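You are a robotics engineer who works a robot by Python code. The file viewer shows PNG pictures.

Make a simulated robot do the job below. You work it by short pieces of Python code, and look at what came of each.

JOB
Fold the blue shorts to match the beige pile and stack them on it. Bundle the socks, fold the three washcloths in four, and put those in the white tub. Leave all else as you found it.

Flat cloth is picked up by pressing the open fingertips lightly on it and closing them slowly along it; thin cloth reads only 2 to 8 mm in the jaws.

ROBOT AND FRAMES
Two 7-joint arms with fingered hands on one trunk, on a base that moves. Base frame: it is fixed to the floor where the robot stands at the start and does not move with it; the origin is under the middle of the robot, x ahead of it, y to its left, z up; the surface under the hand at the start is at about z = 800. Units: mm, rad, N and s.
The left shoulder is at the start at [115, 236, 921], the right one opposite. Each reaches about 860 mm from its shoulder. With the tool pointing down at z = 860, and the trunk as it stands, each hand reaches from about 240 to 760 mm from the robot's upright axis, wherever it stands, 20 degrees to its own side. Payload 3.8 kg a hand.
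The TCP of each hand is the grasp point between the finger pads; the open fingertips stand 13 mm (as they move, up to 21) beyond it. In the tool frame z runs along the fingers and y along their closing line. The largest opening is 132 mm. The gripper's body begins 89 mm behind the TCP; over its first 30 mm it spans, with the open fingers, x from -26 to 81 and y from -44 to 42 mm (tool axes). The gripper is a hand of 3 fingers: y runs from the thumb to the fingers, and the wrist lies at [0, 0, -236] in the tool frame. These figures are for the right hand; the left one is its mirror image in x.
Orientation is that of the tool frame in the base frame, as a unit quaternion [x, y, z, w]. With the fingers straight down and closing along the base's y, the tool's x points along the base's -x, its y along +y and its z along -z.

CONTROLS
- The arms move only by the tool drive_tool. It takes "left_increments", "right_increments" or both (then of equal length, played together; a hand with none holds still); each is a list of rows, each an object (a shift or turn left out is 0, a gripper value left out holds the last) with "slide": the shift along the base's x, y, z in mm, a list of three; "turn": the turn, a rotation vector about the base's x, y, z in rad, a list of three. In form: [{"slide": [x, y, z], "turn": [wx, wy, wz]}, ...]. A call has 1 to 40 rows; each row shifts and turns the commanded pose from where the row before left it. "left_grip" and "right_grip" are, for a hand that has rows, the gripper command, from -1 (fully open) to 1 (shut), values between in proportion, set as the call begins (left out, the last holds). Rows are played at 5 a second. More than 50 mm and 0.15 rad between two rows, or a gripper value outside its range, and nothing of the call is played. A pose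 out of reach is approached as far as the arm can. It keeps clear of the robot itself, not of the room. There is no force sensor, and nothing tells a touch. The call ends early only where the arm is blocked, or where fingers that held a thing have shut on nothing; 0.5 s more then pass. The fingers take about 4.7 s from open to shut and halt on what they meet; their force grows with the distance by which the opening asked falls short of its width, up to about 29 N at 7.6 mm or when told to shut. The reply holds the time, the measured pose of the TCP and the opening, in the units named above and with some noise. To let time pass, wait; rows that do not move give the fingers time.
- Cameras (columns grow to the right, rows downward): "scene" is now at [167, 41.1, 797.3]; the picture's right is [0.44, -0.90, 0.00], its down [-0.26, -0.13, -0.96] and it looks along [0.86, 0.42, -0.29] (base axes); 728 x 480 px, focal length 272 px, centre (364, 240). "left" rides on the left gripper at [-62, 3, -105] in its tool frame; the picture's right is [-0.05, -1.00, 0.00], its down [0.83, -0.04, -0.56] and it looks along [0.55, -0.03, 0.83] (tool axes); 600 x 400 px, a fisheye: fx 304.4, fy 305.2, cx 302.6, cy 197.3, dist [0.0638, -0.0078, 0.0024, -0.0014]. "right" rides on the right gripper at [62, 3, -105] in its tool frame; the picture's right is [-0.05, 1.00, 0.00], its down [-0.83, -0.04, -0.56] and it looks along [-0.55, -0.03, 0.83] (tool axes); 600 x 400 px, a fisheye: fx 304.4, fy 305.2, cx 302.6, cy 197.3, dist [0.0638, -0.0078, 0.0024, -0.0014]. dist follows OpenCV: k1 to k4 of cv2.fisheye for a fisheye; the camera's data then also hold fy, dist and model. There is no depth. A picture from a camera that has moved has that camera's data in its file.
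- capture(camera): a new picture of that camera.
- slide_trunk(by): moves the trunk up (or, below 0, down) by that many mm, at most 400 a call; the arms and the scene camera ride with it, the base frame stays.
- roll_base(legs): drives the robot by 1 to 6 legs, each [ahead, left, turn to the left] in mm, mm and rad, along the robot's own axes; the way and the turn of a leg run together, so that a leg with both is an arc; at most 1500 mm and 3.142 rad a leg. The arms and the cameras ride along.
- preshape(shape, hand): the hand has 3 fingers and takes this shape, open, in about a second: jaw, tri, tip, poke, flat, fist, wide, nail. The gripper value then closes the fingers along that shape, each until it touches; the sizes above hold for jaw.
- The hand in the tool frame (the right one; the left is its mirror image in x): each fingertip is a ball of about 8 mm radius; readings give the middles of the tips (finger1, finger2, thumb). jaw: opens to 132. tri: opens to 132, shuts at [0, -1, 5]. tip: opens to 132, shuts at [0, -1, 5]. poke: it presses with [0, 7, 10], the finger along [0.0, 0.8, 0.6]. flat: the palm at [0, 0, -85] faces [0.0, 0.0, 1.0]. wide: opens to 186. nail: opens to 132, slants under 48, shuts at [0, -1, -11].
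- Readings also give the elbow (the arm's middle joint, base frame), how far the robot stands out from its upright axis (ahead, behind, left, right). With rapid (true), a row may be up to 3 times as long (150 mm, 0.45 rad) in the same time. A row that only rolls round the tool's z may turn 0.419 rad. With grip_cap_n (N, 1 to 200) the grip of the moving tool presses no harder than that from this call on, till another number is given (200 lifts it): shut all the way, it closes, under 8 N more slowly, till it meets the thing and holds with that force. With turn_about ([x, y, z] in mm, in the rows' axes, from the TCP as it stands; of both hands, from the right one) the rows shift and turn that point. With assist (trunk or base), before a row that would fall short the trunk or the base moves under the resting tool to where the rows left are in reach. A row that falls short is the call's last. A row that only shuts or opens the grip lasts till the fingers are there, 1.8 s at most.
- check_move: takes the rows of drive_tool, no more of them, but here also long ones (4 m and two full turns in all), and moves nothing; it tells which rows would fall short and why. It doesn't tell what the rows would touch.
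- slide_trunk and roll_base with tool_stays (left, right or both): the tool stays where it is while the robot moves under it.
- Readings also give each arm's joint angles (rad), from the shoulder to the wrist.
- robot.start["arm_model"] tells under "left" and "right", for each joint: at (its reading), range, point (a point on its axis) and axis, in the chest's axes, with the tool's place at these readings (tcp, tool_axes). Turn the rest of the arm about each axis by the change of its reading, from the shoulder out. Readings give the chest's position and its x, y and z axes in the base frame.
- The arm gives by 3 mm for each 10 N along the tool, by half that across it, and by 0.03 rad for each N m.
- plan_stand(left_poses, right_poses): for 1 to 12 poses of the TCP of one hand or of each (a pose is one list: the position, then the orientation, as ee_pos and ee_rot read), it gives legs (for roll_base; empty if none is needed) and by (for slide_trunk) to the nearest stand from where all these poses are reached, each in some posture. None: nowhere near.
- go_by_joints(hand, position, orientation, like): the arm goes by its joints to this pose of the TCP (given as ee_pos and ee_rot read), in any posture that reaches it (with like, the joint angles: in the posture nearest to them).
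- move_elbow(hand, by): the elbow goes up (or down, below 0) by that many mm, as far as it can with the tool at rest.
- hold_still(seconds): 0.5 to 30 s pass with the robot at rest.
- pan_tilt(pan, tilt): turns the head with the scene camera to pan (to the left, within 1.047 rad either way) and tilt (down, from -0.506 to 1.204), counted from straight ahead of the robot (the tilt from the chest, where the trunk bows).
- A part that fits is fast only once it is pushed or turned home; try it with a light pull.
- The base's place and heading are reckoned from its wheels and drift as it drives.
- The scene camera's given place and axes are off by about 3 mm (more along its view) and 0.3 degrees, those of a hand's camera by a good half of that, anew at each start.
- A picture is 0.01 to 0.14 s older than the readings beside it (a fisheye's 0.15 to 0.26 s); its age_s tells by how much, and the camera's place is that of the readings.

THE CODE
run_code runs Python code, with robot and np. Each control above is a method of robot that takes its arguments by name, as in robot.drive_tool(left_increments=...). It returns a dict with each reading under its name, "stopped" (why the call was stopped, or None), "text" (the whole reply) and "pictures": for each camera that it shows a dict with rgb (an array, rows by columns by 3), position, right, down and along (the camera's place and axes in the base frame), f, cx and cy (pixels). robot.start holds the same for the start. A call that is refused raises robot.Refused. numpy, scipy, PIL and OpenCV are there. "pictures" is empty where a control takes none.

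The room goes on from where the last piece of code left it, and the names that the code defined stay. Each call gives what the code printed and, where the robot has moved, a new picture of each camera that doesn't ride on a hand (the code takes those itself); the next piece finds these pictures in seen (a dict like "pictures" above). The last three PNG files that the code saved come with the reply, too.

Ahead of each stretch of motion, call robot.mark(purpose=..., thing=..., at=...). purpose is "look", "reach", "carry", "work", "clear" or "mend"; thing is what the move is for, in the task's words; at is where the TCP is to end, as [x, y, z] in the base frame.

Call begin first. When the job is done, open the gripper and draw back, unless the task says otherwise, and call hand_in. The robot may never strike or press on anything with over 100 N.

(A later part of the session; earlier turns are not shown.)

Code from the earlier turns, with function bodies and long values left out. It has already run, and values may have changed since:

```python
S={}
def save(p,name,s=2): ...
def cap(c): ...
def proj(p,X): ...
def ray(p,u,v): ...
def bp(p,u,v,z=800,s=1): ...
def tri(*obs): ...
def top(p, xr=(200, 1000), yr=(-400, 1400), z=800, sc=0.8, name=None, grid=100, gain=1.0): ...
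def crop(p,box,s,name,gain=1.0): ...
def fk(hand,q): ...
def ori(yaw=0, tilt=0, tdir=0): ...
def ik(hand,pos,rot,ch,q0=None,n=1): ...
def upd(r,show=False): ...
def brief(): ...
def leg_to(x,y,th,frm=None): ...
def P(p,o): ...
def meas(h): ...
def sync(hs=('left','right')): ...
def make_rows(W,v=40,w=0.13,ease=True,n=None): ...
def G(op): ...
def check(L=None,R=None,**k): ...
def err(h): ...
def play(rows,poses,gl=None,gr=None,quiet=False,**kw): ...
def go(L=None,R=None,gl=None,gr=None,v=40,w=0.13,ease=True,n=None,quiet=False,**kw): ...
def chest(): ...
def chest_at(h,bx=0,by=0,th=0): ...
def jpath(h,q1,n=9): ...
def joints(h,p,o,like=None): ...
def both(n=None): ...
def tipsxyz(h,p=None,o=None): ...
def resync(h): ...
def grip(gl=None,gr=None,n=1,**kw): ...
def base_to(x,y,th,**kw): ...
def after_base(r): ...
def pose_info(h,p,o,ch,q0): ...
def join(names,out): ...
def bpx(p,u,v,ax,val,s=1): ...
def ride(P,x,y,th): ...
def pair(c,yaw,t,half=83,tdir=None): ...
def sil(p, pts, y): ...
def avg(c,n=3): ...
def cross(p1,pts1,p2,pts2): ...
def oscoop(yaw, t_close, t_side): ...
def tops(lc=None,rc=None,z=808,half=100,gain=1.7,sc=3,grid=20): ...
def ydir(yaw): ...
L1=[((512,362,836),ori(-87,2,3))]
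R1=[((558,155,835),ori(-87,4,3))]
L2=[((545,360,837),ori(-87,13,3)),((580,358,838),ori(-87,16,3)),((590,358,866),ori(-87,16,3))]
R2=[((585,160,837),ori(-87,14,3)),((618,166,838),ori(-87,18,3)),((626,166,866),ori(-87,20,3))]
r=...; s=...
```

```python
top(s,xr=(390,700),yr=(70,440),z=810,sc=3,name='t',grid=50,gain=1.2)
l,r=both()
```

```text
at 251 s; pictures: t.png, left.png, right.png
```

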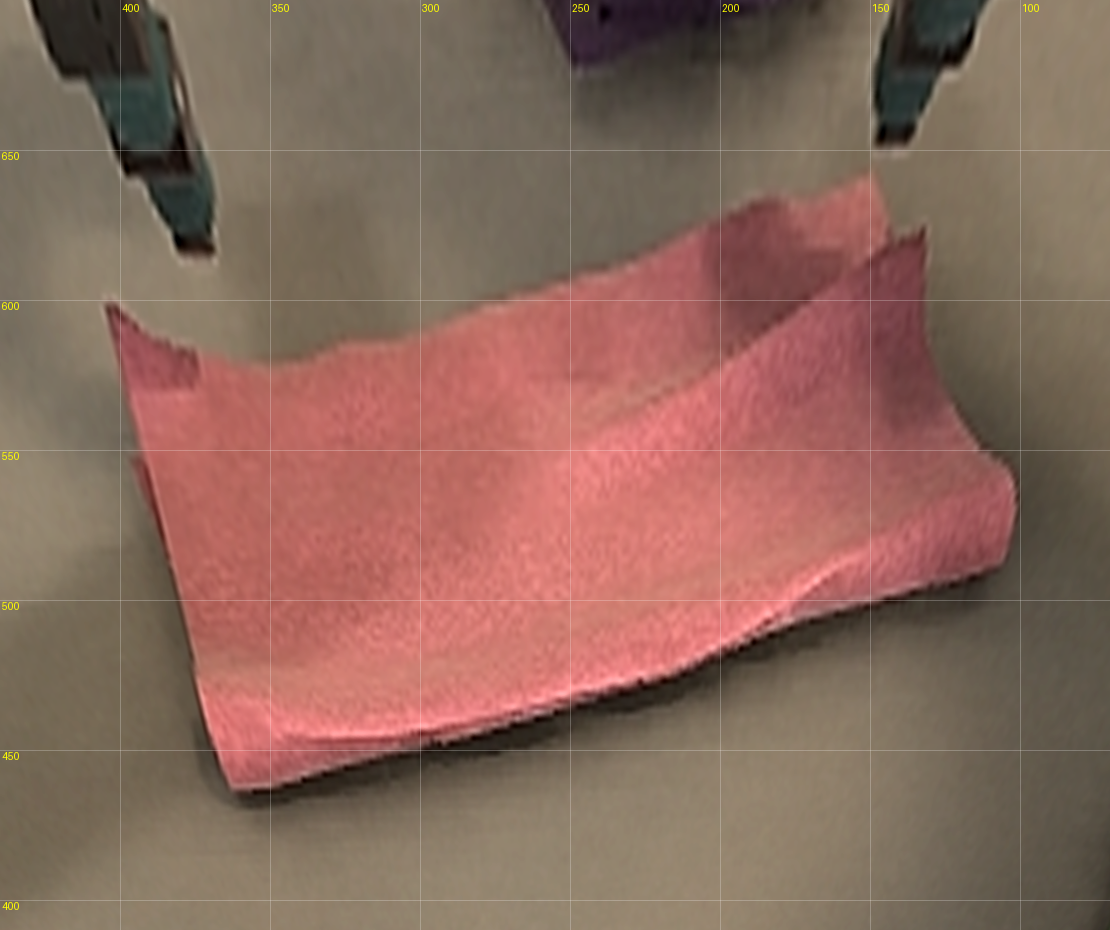

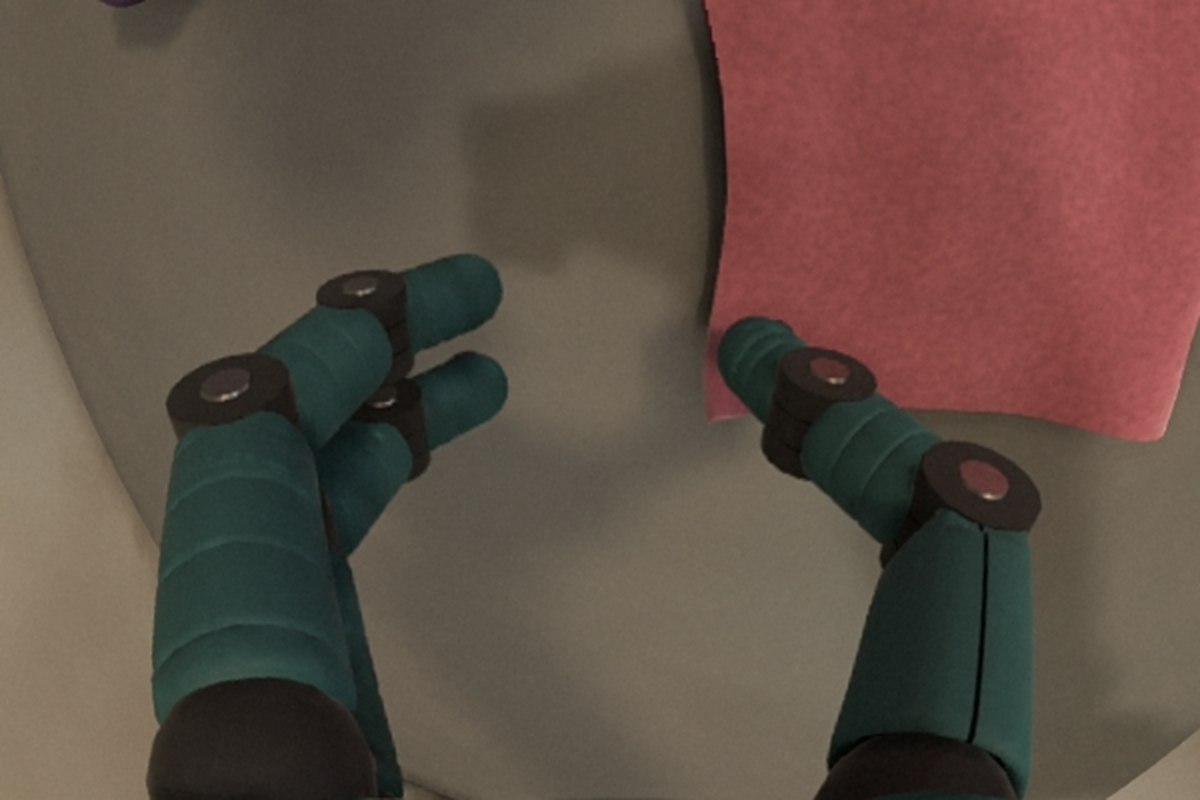

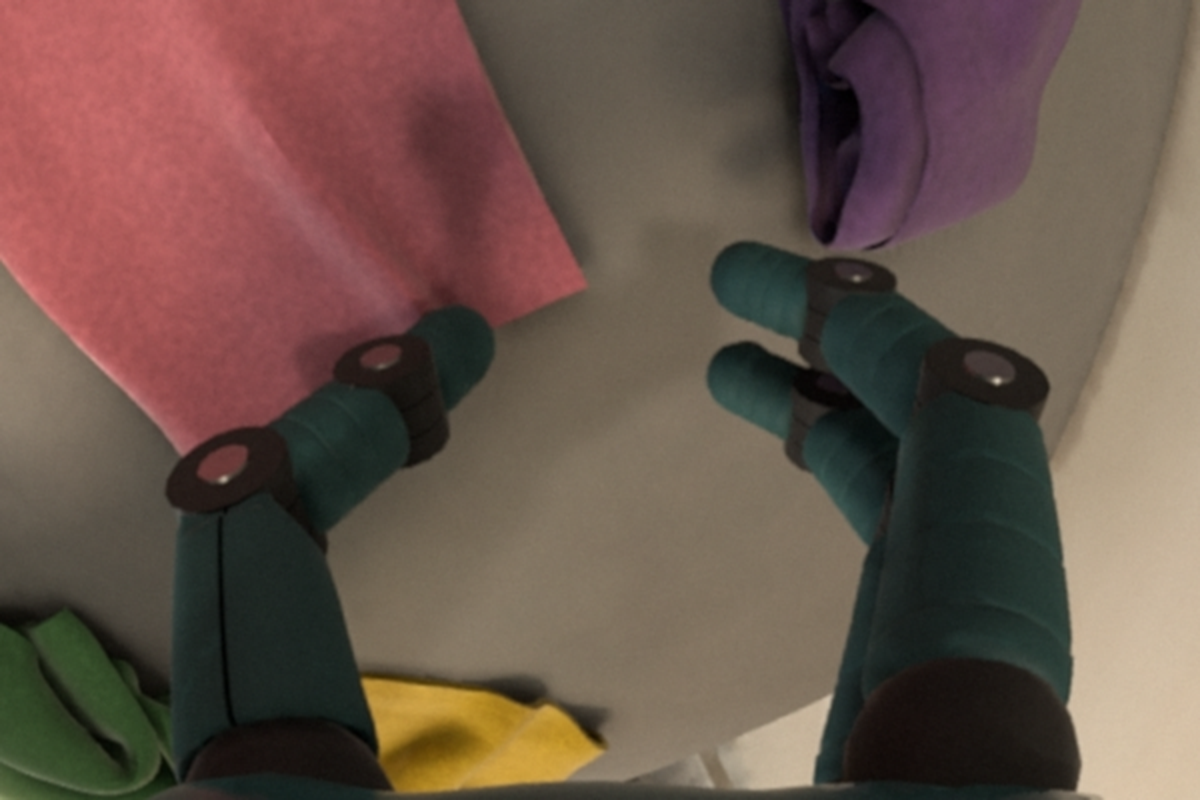

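```python
print('left cam: upper corner',bp(l,354,210,815),'fold corner',bp(l,582,219,812))
print('right cam: far corner',bp(r,293,144,808))
crop(s,(260,135,330,225),10,'c',1.4)
```

```text
left cam: upper corner [567.59918293 399.84509268 815.        ] fold corner [423.83582523 367.31779689 812.        ]
right cam: far corner [639.51746395 156.40786379 808.        ]
at 251 s; pictures: c.png
```

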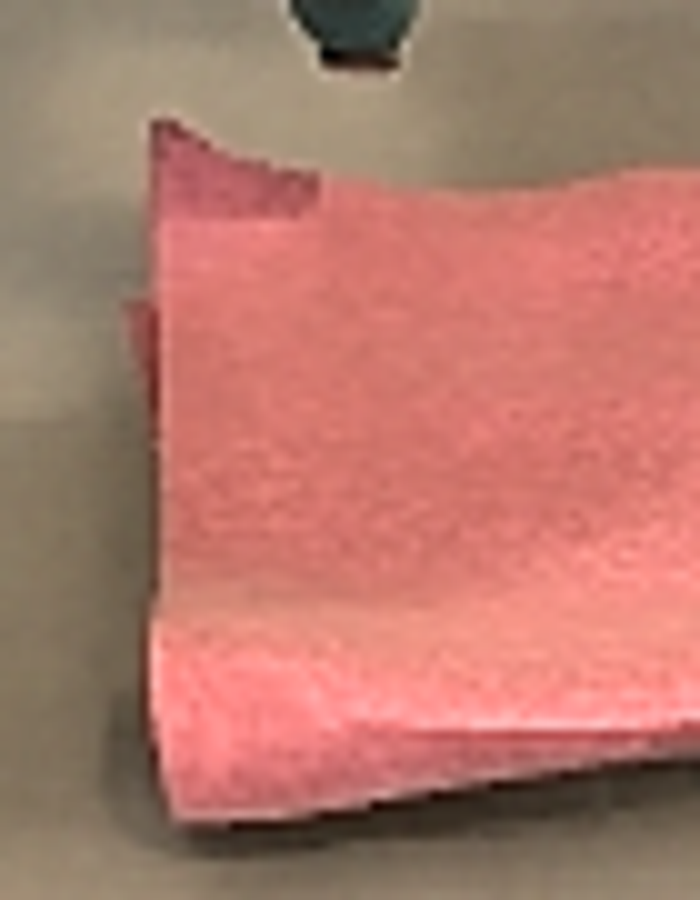

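```python
robot.mark(purpose="reach", thing="pink washcloth", at=[568,155,850])
yw=17.4; yd=ydir(yw); print(yd)
L=[((560,420,915),ori(-87,10,3)),((470,580,950),ori(-87,0,3))]
R=[((600,158,885),ori(-40,12,20)),((568,153,856),oscoop(yw,6,0))]
r=check(L=L,R=R,v=35,w=0.14)
if 'every row' in r['text']:
    go(L=L,R=R,gr=50,v=35,w=0.14)
    r=cap('right'); save(r,'right'); top(r,xr=(480,680),yr=(50,270),z=810,sc=4,grid=20,name='t',gain=1.7)
```

```text
[-0.29904079  0.95424033  0.        ]
15 rows: every row is in reach
left fingertips at the last pose, as now bent (base frame): [[501.0, 568.0, 945.0], [500.0, 592.0, 945.0], [439.0, 577.0, 946.0]]
right fingertips at the last pose, as now bent (base frame): [[548.0, 178.0, 854.0], [571.0, 185.0, 854.0], [577.0, 124.0, 849.0]]
left [470.4, 578.8, 949.8] err [ 0.4 -1.2 -0.2] [ 0.006 -0.003 -0.004] open 43.9 tips [[-12.1, 30.2, 4.2], [11.7, 29.7, 4.7], [-1.4, -30.7, 4.1]] q [1.274, 1.248, -1.087, 1.7, -1.571, 1.543, -2.412]
right [567.6, 152.7, 855.8] err [-0.4 -0.3 -0.2] [ 0.     0.002 -0.002] open 49.4 tips [[11.4, 33.0, 5.2], [-11.8, 33.2, 5.3], [0.5, -34.0, 3.5]] q [1.335, 0.62, -1.148, 1.159, 1.445, -1.443, -1.054]
t 254.3 trunk [-481.0, 0.0]
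at 254 s; pictures: scene, right.png, t.png
```

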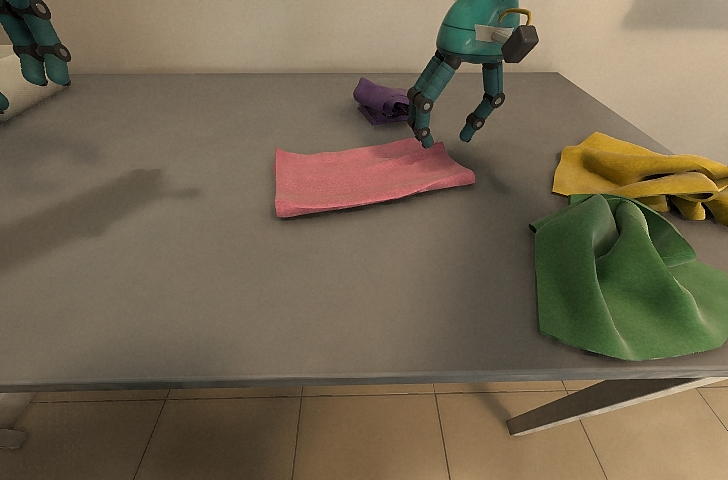

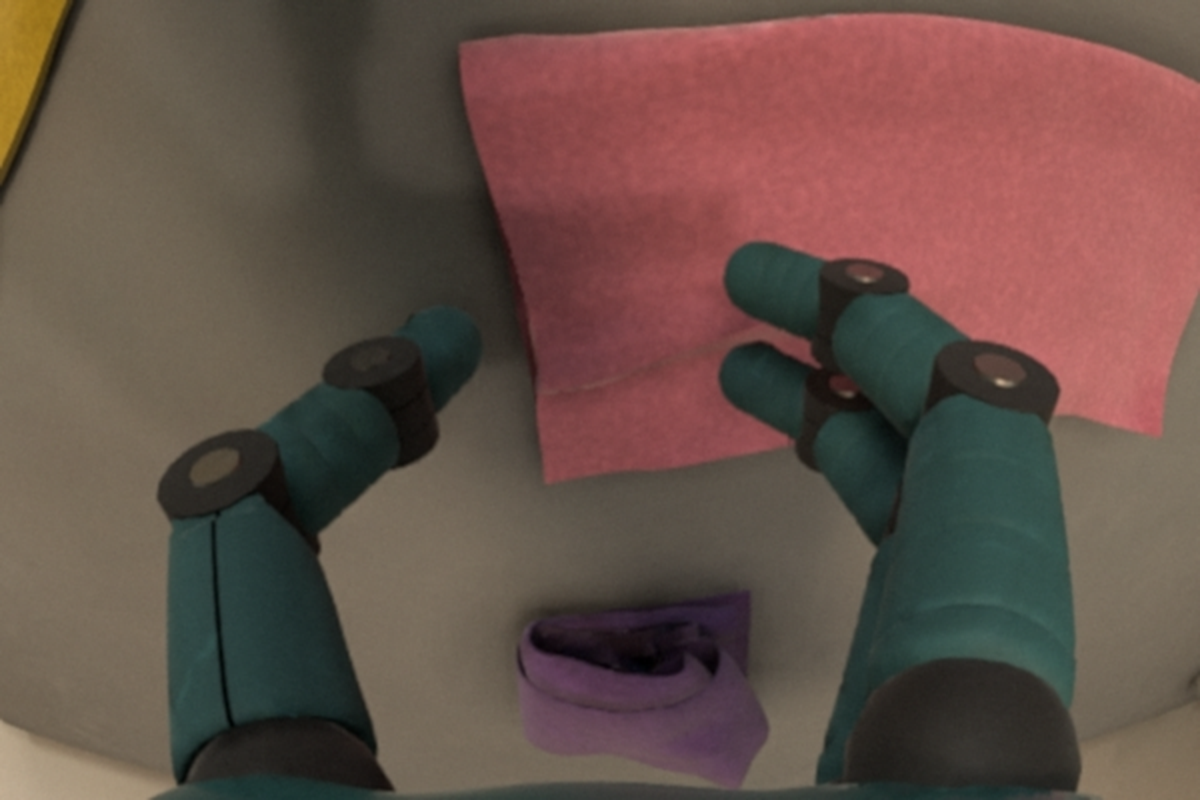

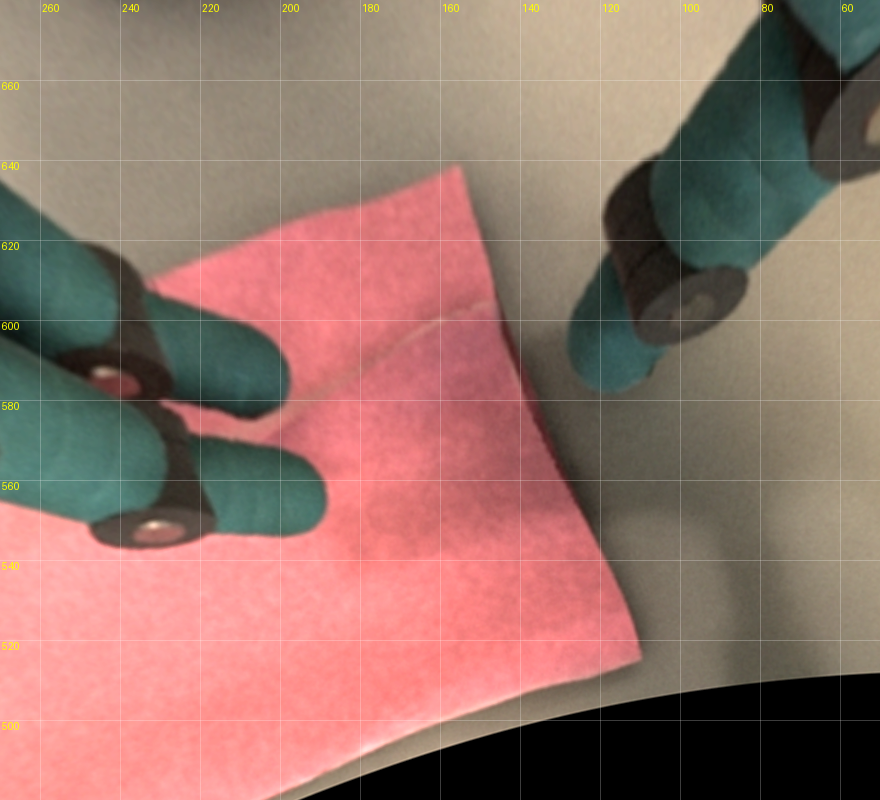

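```python
p0=np.array([566.8,157,819.5])
go(R=[(p0,oscoop(yw,6.5,0))],v=9)
robot.mark(purpose="work", thing="pink washcloth", at=(p0+23*yd).tolist())
go(R=[(p0+12*yd,oscoop(yw,10,0)),(p0+23*yd+[0,0,-0.3],oscoop(yw,16,0))],gr=0,n=9,ease=False)
grip(gr=0,n=2)
r=cap('right'); save(r,'right')
```

```text
right [566.9, 156.1, 820.5] err [ 0.1 -0.9  1. ] [-0.006 -0.002 -0.006] open 49.4 tips [[11.4, 33.0, 5.2], [-11.8, 33.2, 5.3], [0.5, -34.0, 3.5]] q [1.307, 0.581, -1.192, 1.103, 1.435, -1.374, -1.075]
t 255.7 trunk [-481.0, 0.0]
right [560.6, 178.4, 823.3] err [ 0.7 -0.5  4.1] [-0.002 -0.007 -0.   ] open 0.5 tips [[12.2, 6.8, 6.4], [-11.9, 6.9, 7.2], [1.0, -16.3, 4.7]] q [1.258, 0.583, -1.108, 1.086, 1.527, -1.333, -1.155]
t 258.0 trunk [-481.0, 0.0]
right [560.4, 179.3, 821.9] err [0.5 0.4 2.7] [ 0.001 -0.004  0.002] open 0.7 [[12.8, 5.7, 6.3], [-13.0, 3.6, 5.1], [0.1, -13.6, 4.1]]
t 258.6
at 259 s; pictures: scene, right.png
```

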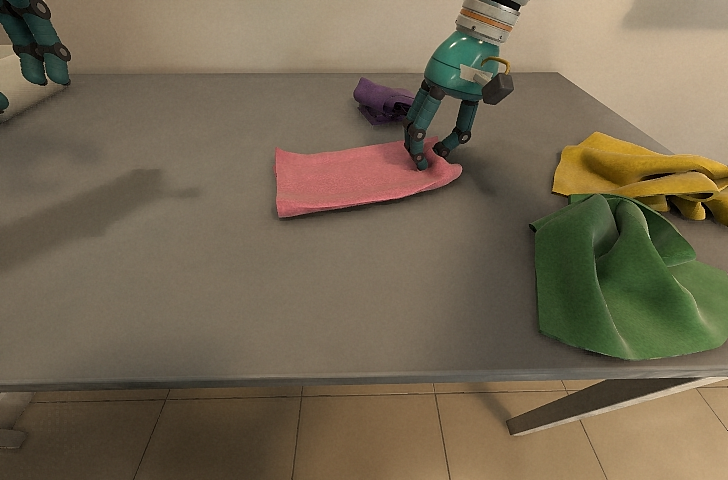

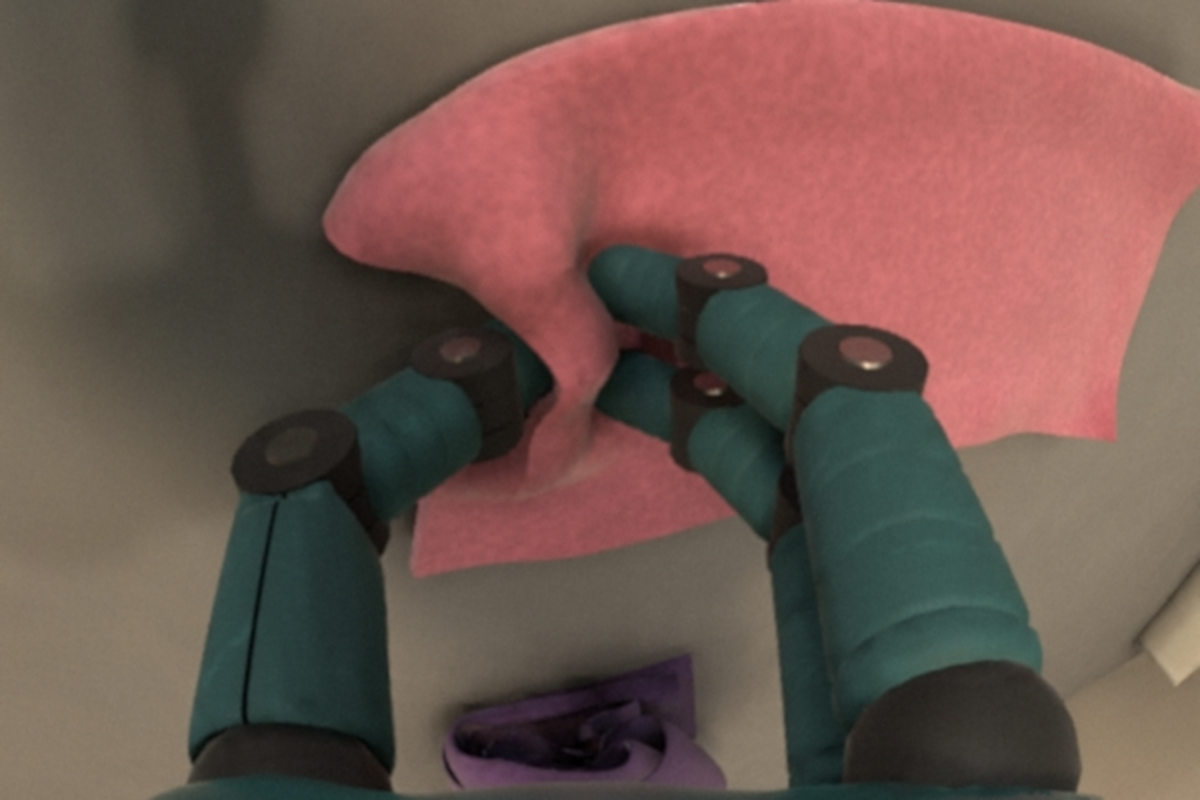

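```python
s=avg('scene'); crop(s,(385,115,485,200),10,'c',1.5)
r=avg('right'); crop(r,(150,80,370,300),5,'c2',2.2)
```

```text
at 259 s; pictures: c.png, c2.png
```

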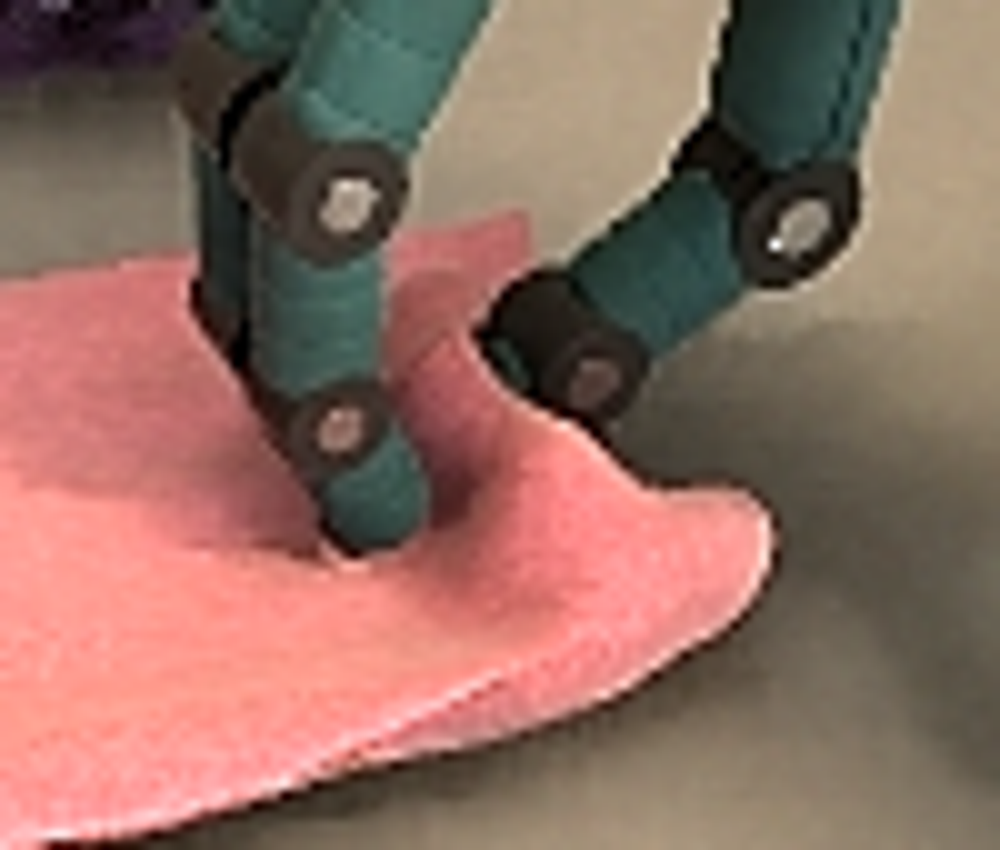

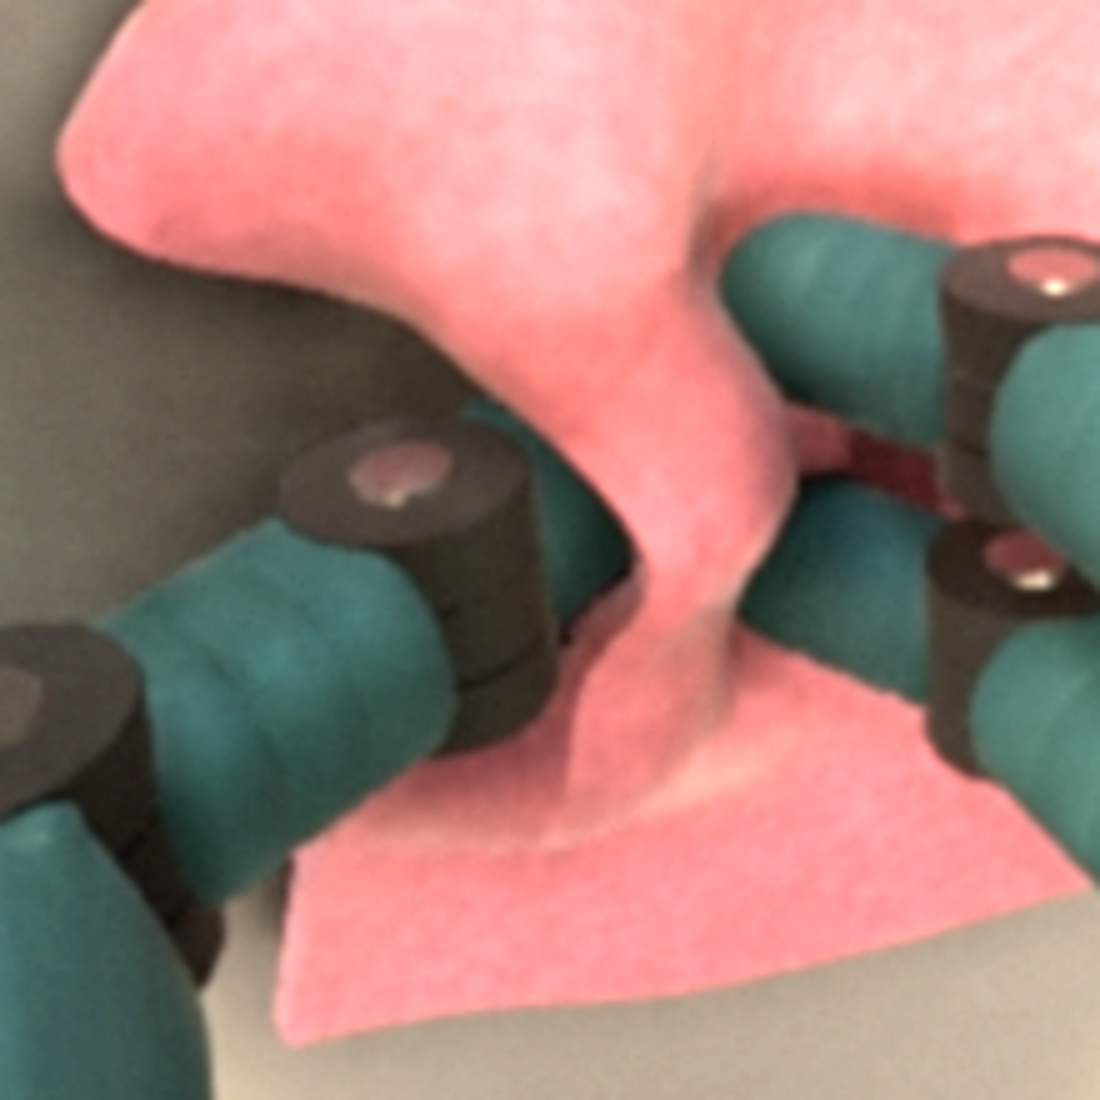

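```python
P=p0+23*yd; P[2]=0
up=np.array([0,0,1.])
robot.mark(purpose="work", thing="pink washcloth", at=(P+145*yd+835*up).tolist())
go(R=[(P+8*yd+845*up,oscoop(yw,10,0)),(P+40*yd+874*up,oscoop(yw,0,0))],v=14)
s=avg('scene'); crop(s,(325,80,505,220),6,'c',1.5)
r=cap('right'); save(r,'right')
```

```text
right [548.3, 216.7, 873.9] err [ 0.3 -0.4 -0.1] [-0.002 -0.002 -0.   ] open 1.0 tips [[12.3, 3.4, 5.4], [-11.9, 2.5, 5.3], [0.1, -13.6, 4.1]] q [1.435, 0.485, -1.211, 1.182, 1.384, -1.51, -0.864]
t 260.5 trunk [-481.0, 0.0]
at 260 s; pictures: scene, c.png, right.png
```

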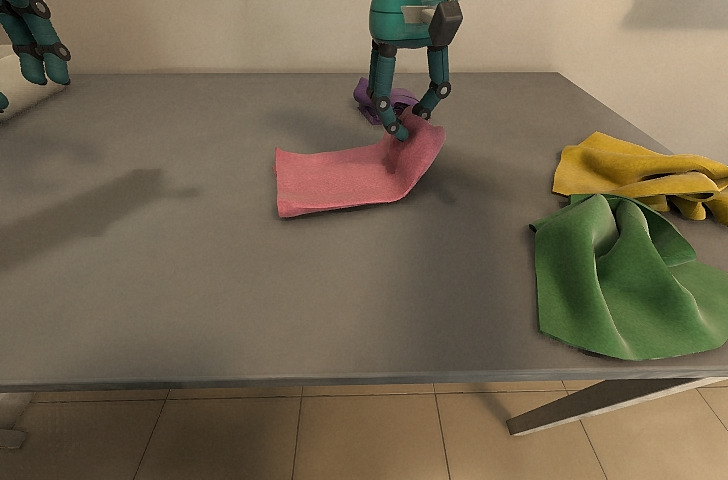

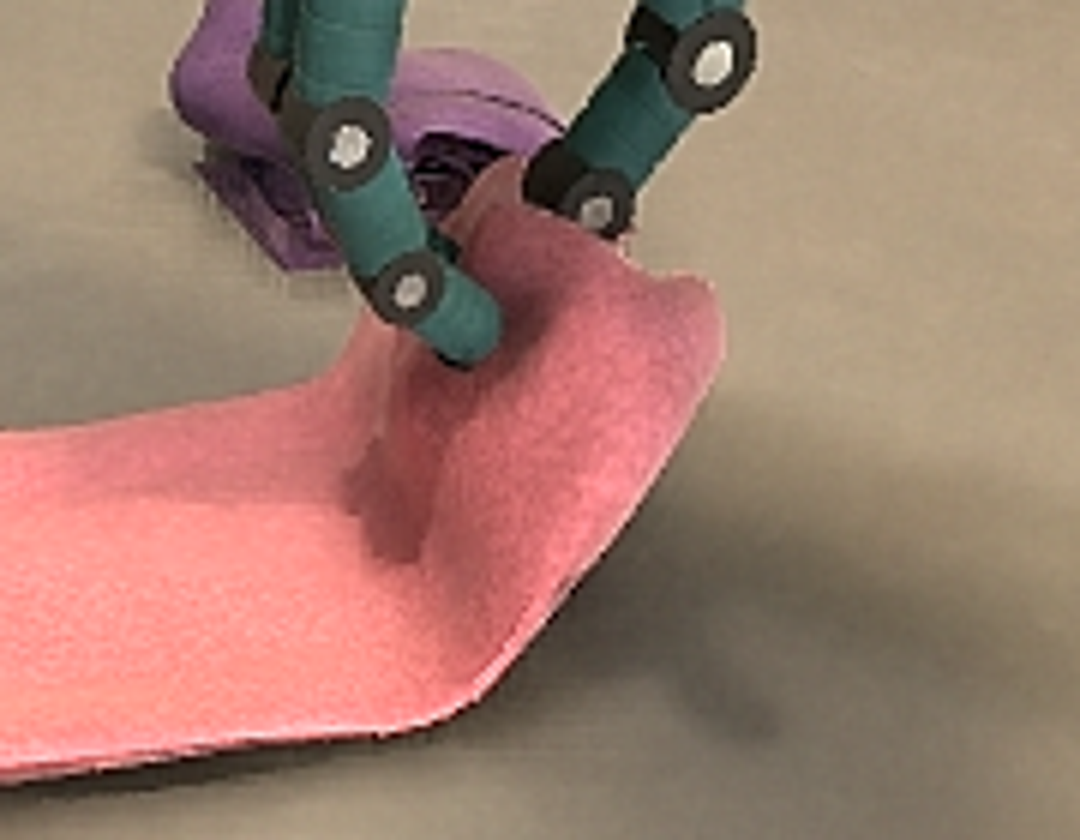

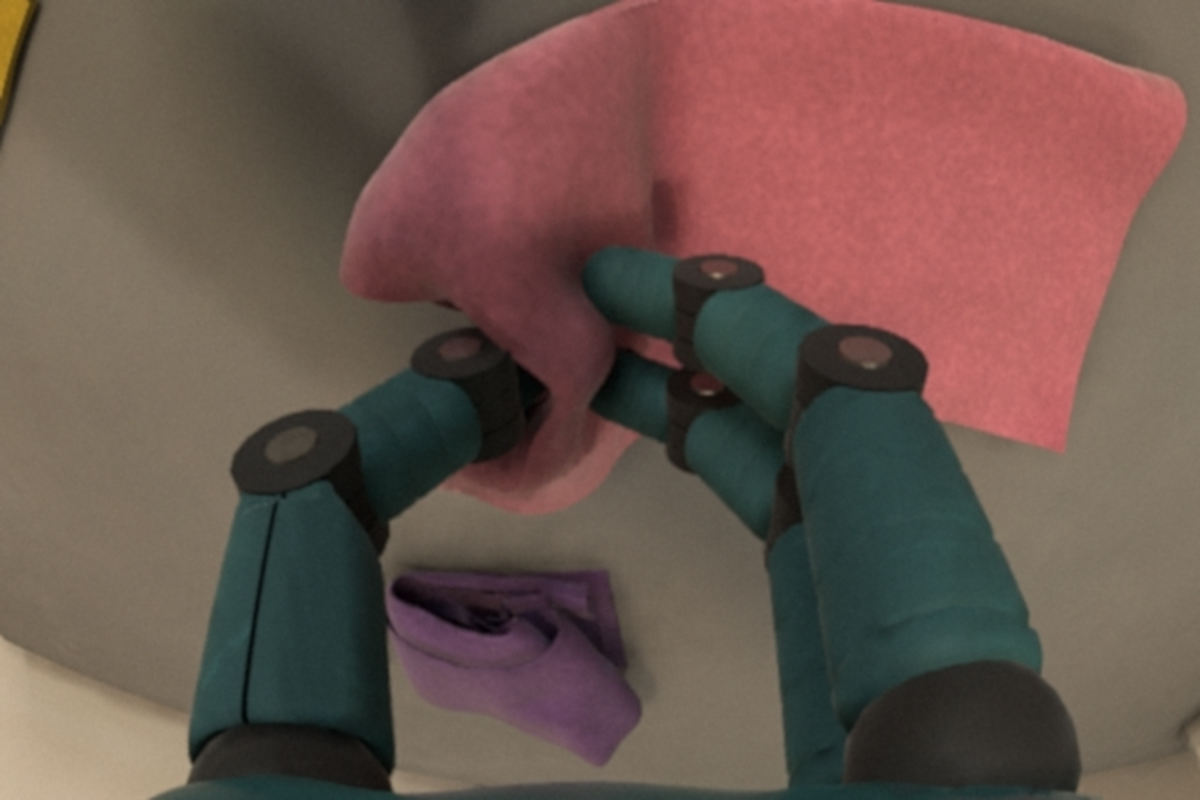

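```python
R=[(P+86*yd+893*up,oscoop(yw,-10,0)),(P+132*yd+878*up,oscoop(yw,-20,0)),(P+160*yd+850*up,oscoop(yw,-26,0))]
r=check(R=R,v=18)
if 'every row' in r['text']:
    go(R=R,v=18)
    s=avg('scene'); crop(s,(250,110,430,240),6,'c',1.5)
    r=cap('right'); save(r,'right'); top(r,xr=(410,630),yr=(210,430),z=812,sc=4,grid=20,name='t',gain=1.7)
```

```text
10 rows: every row is in reach
right fingertips at the last pose, as now bent (base frame): [[500.0, 329.0, 844.0], [523.0, 335.0, 844.0], [516.0, 318.0, 852.0]]
right [512.2, 331.1, 849.4] err [ 0.1 -0.5 -0.6] [-0.001 -0.004  0.   ] open 1.4 tips [[12.3, 3.4, 5.4], [-11.4, 2.3, 4.4], [0.1, -13.6, 4.1]] q [1.625, -0.218, -1.445, 0.424, 1.229, -1.639, -0.845]
t 262.9 trunk [-481.0, 0.0]
at 263 s; pictures: scene, c.png, right.png, t.png
```

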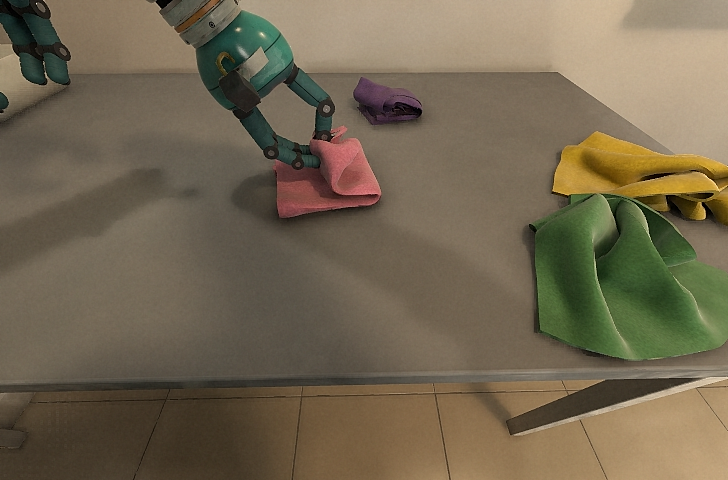

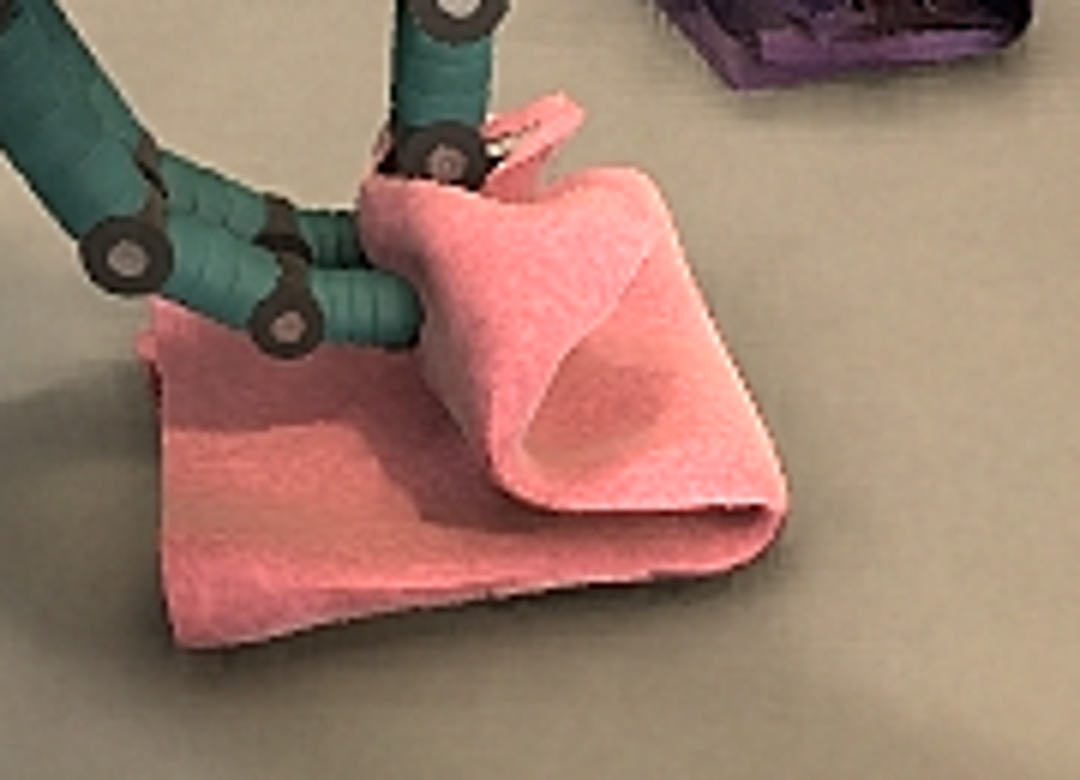

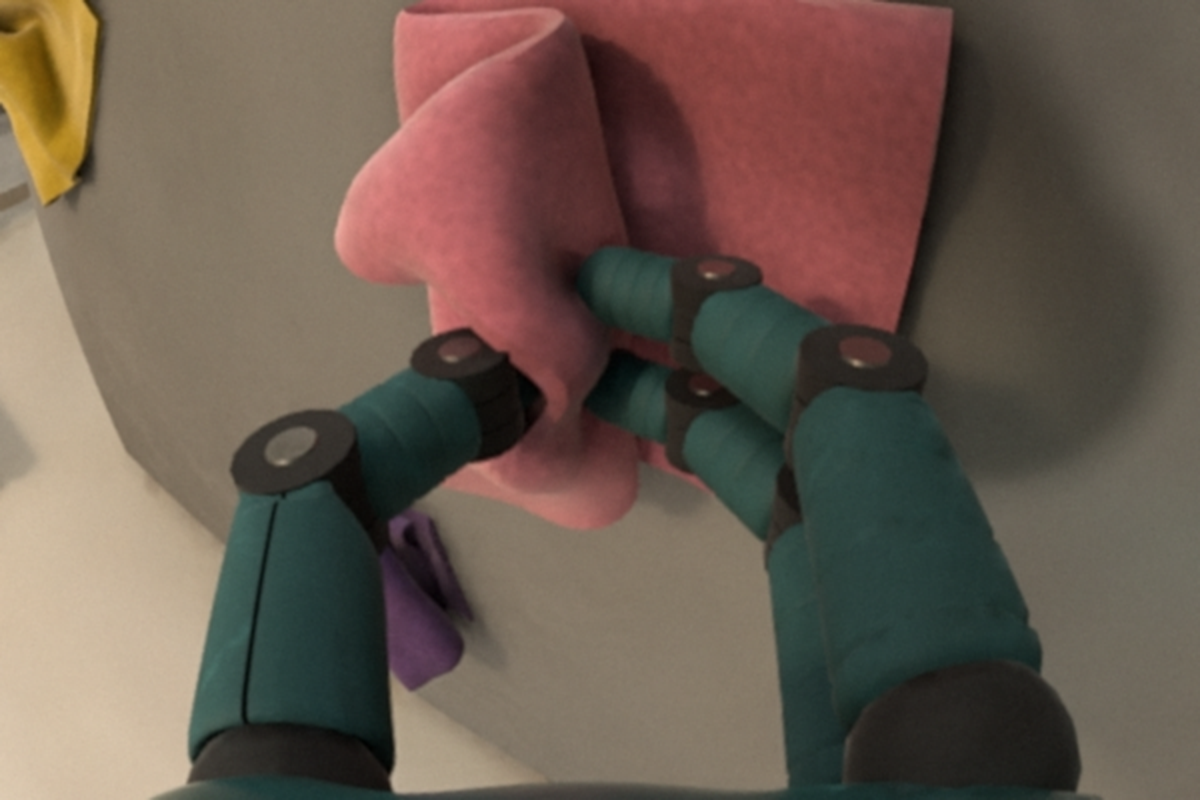

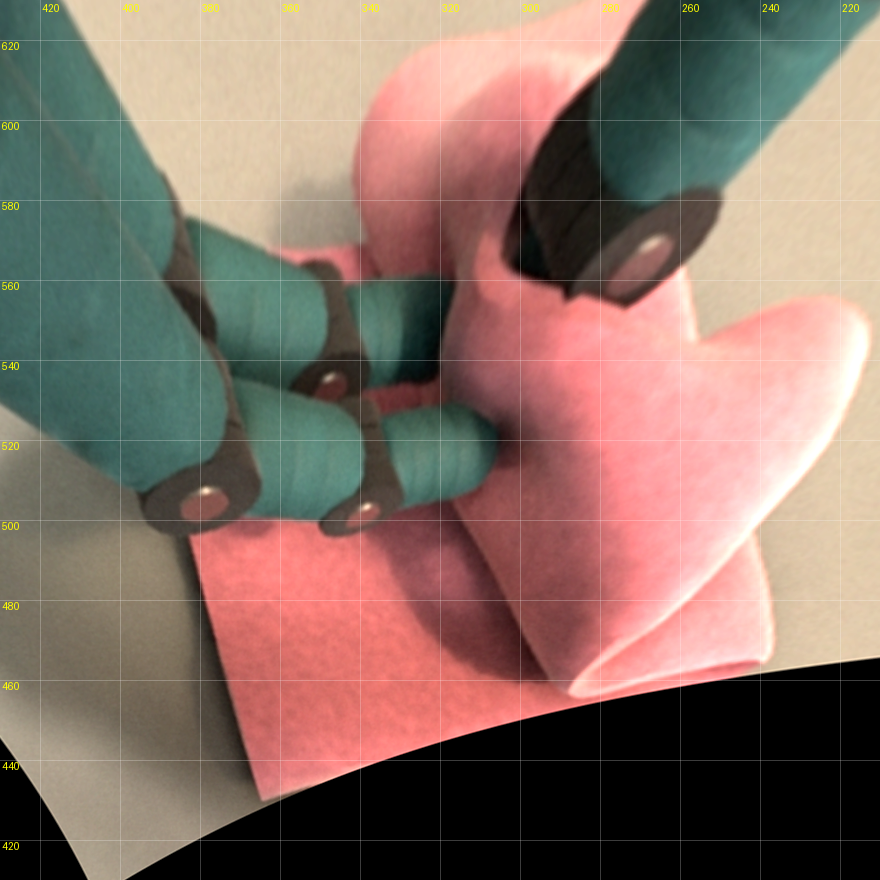

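```python
R1=[(P+182*yd+856*up,oscoop(yw,6,0))]
R2=[(P+215*yd+855*up,oscoop(yw,14,0)),(P+250*yd+850*up,oscoop(yw,17,0)),(P+256*yd+890*up,oscoop(yw,18,0))]
r=check(R=R1+R2,v=12)
if 'every row' in r['text']:
    go(R=R1,gr=50,n=8,ease=False,quiet=True)
    go(R=R2,v=12)
    s=avg('scene'); crop(s,(220,110,400,240),6,'c',1.5)
    r=cap('right'); save(r,'right'); top(r,xr=(410,630),yr=(210,460),z=818,sc=4,grid=20,name='t',gain=1.7)
```

```text
16 rows: every row is in reach
right fingertips at the last pose, as now bent (base frame): [[470.0, 424.0, 886.0], [494.0, 430.0, 887.0], [487.0, 411.0, 882.0]]
right [483.9, 422.0, 889.9] err [ 0.5 -1.2 -0.1] [-0.004  0.    -0.001] open 50.4 tips [[12.7, 32.9, 4.6], [-11.6, 33.7, 4.5], [-0.2, -33.7, 3.6]] q [1.475, 0.115, -1.087, 0.946, 1.447, -1.368, -0.782]
t 267.6 trunk [-481.0, 0.0]
at 268 s; pictures: scene, c.png, right.png, t.png
```

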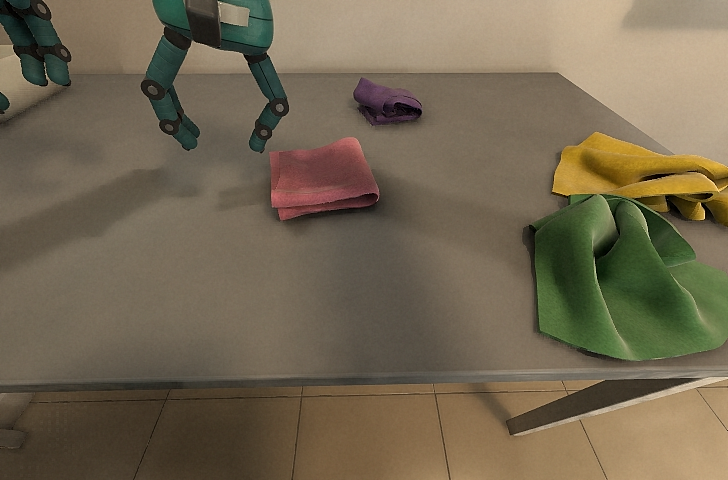

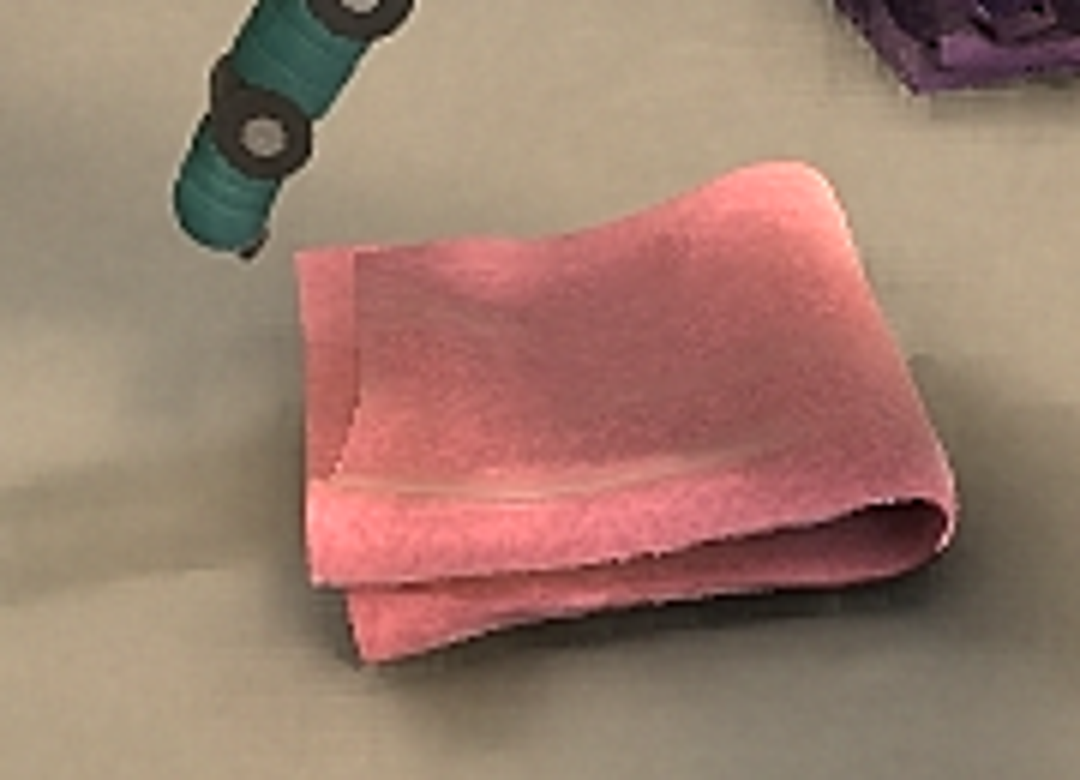

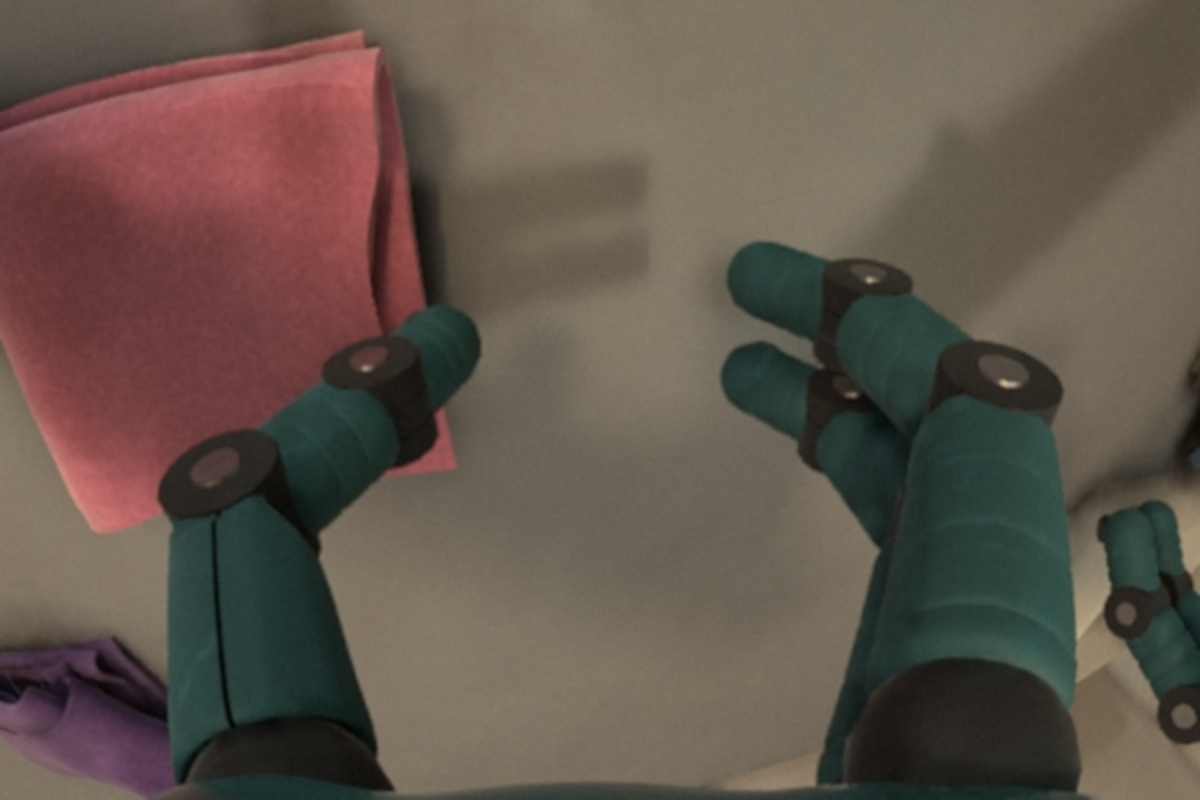

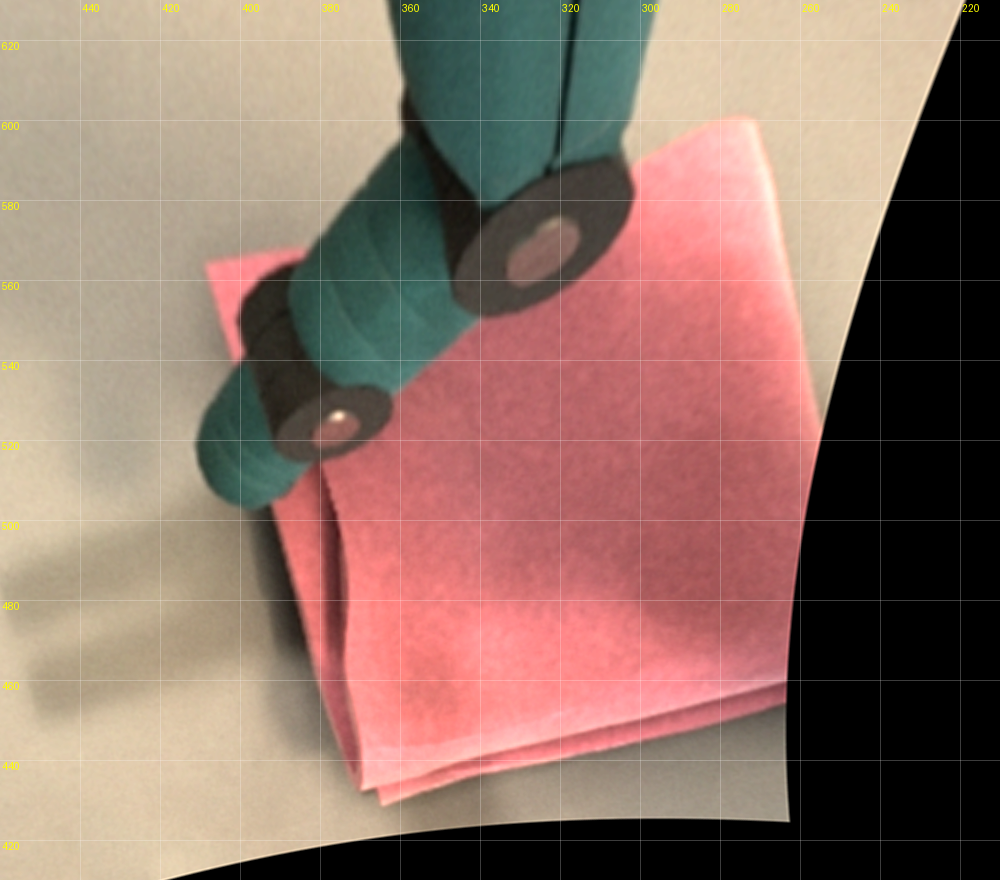

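```python
S['pink_done']=s
crop(s,(515,115,728,375),5,'c',1.8)
print({k:(v['position'] if isinstance(v,dict) else None) for k,v in S.items()})
print(s['position'],s['along'])
```

```text
{'a': array([ 185.8,   28.5, 1048.7]), 'b': array([ 169.7,   63.3, 1061.5]), 'l1': array([ 299.8,  404.7, 1384.7]), 'r1': array([ 367.4,   80.1, 1334.7]), 'c': array([ 285.8,  719.5, 1061.5]), 'l2': array([ 339.1, 1081.1, 1384.7]), 'r2': array([ 474.8,  778.2, 1335.2]), 'l3': array([ 337.6, 1081.3, 1286.2]), 'l4': array([ 699.8,  830.9, 1125.9]), 'l5': array([ 734.1,  802.9, 1010.8]), 'r5': array([ 867.4,  517. , 1002.6]), 'd': array([318.7, 647.8, 941.3]), 'l6': array([752.2, 810.5, 924.6]), 'r6': array([889.7, 535.2, 926.3]), 'l7': array([752.1, 809.1, 926.1]), 'r7': array([889.2, 535.3, 926.9]), 'l8': array([327.5, 749.6, 968.9]), 'r8': array([251.7, 561.8, 968.3]), 'f': array([ 190.1,  553.9, 1048.8]), 'g': array([ 329.1,   79.3, 1054.5]), 'l10': array([ 687.7,  156.3, 1084. ]), 'r10': array([ 466.4, -211.9, 1023.1]), 'sock': array([ 630.8,  199.8, 1004.7]), 'p': array([ 199.8,  250.8, 1040.4]), 'pink_done': array([ 199.7,  250.8, 1041.1])}
[ 199.7  250.8 1041.1] [ 0.6594  0.0169 -0.7516]
at 268 s; pictures: c.png
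```

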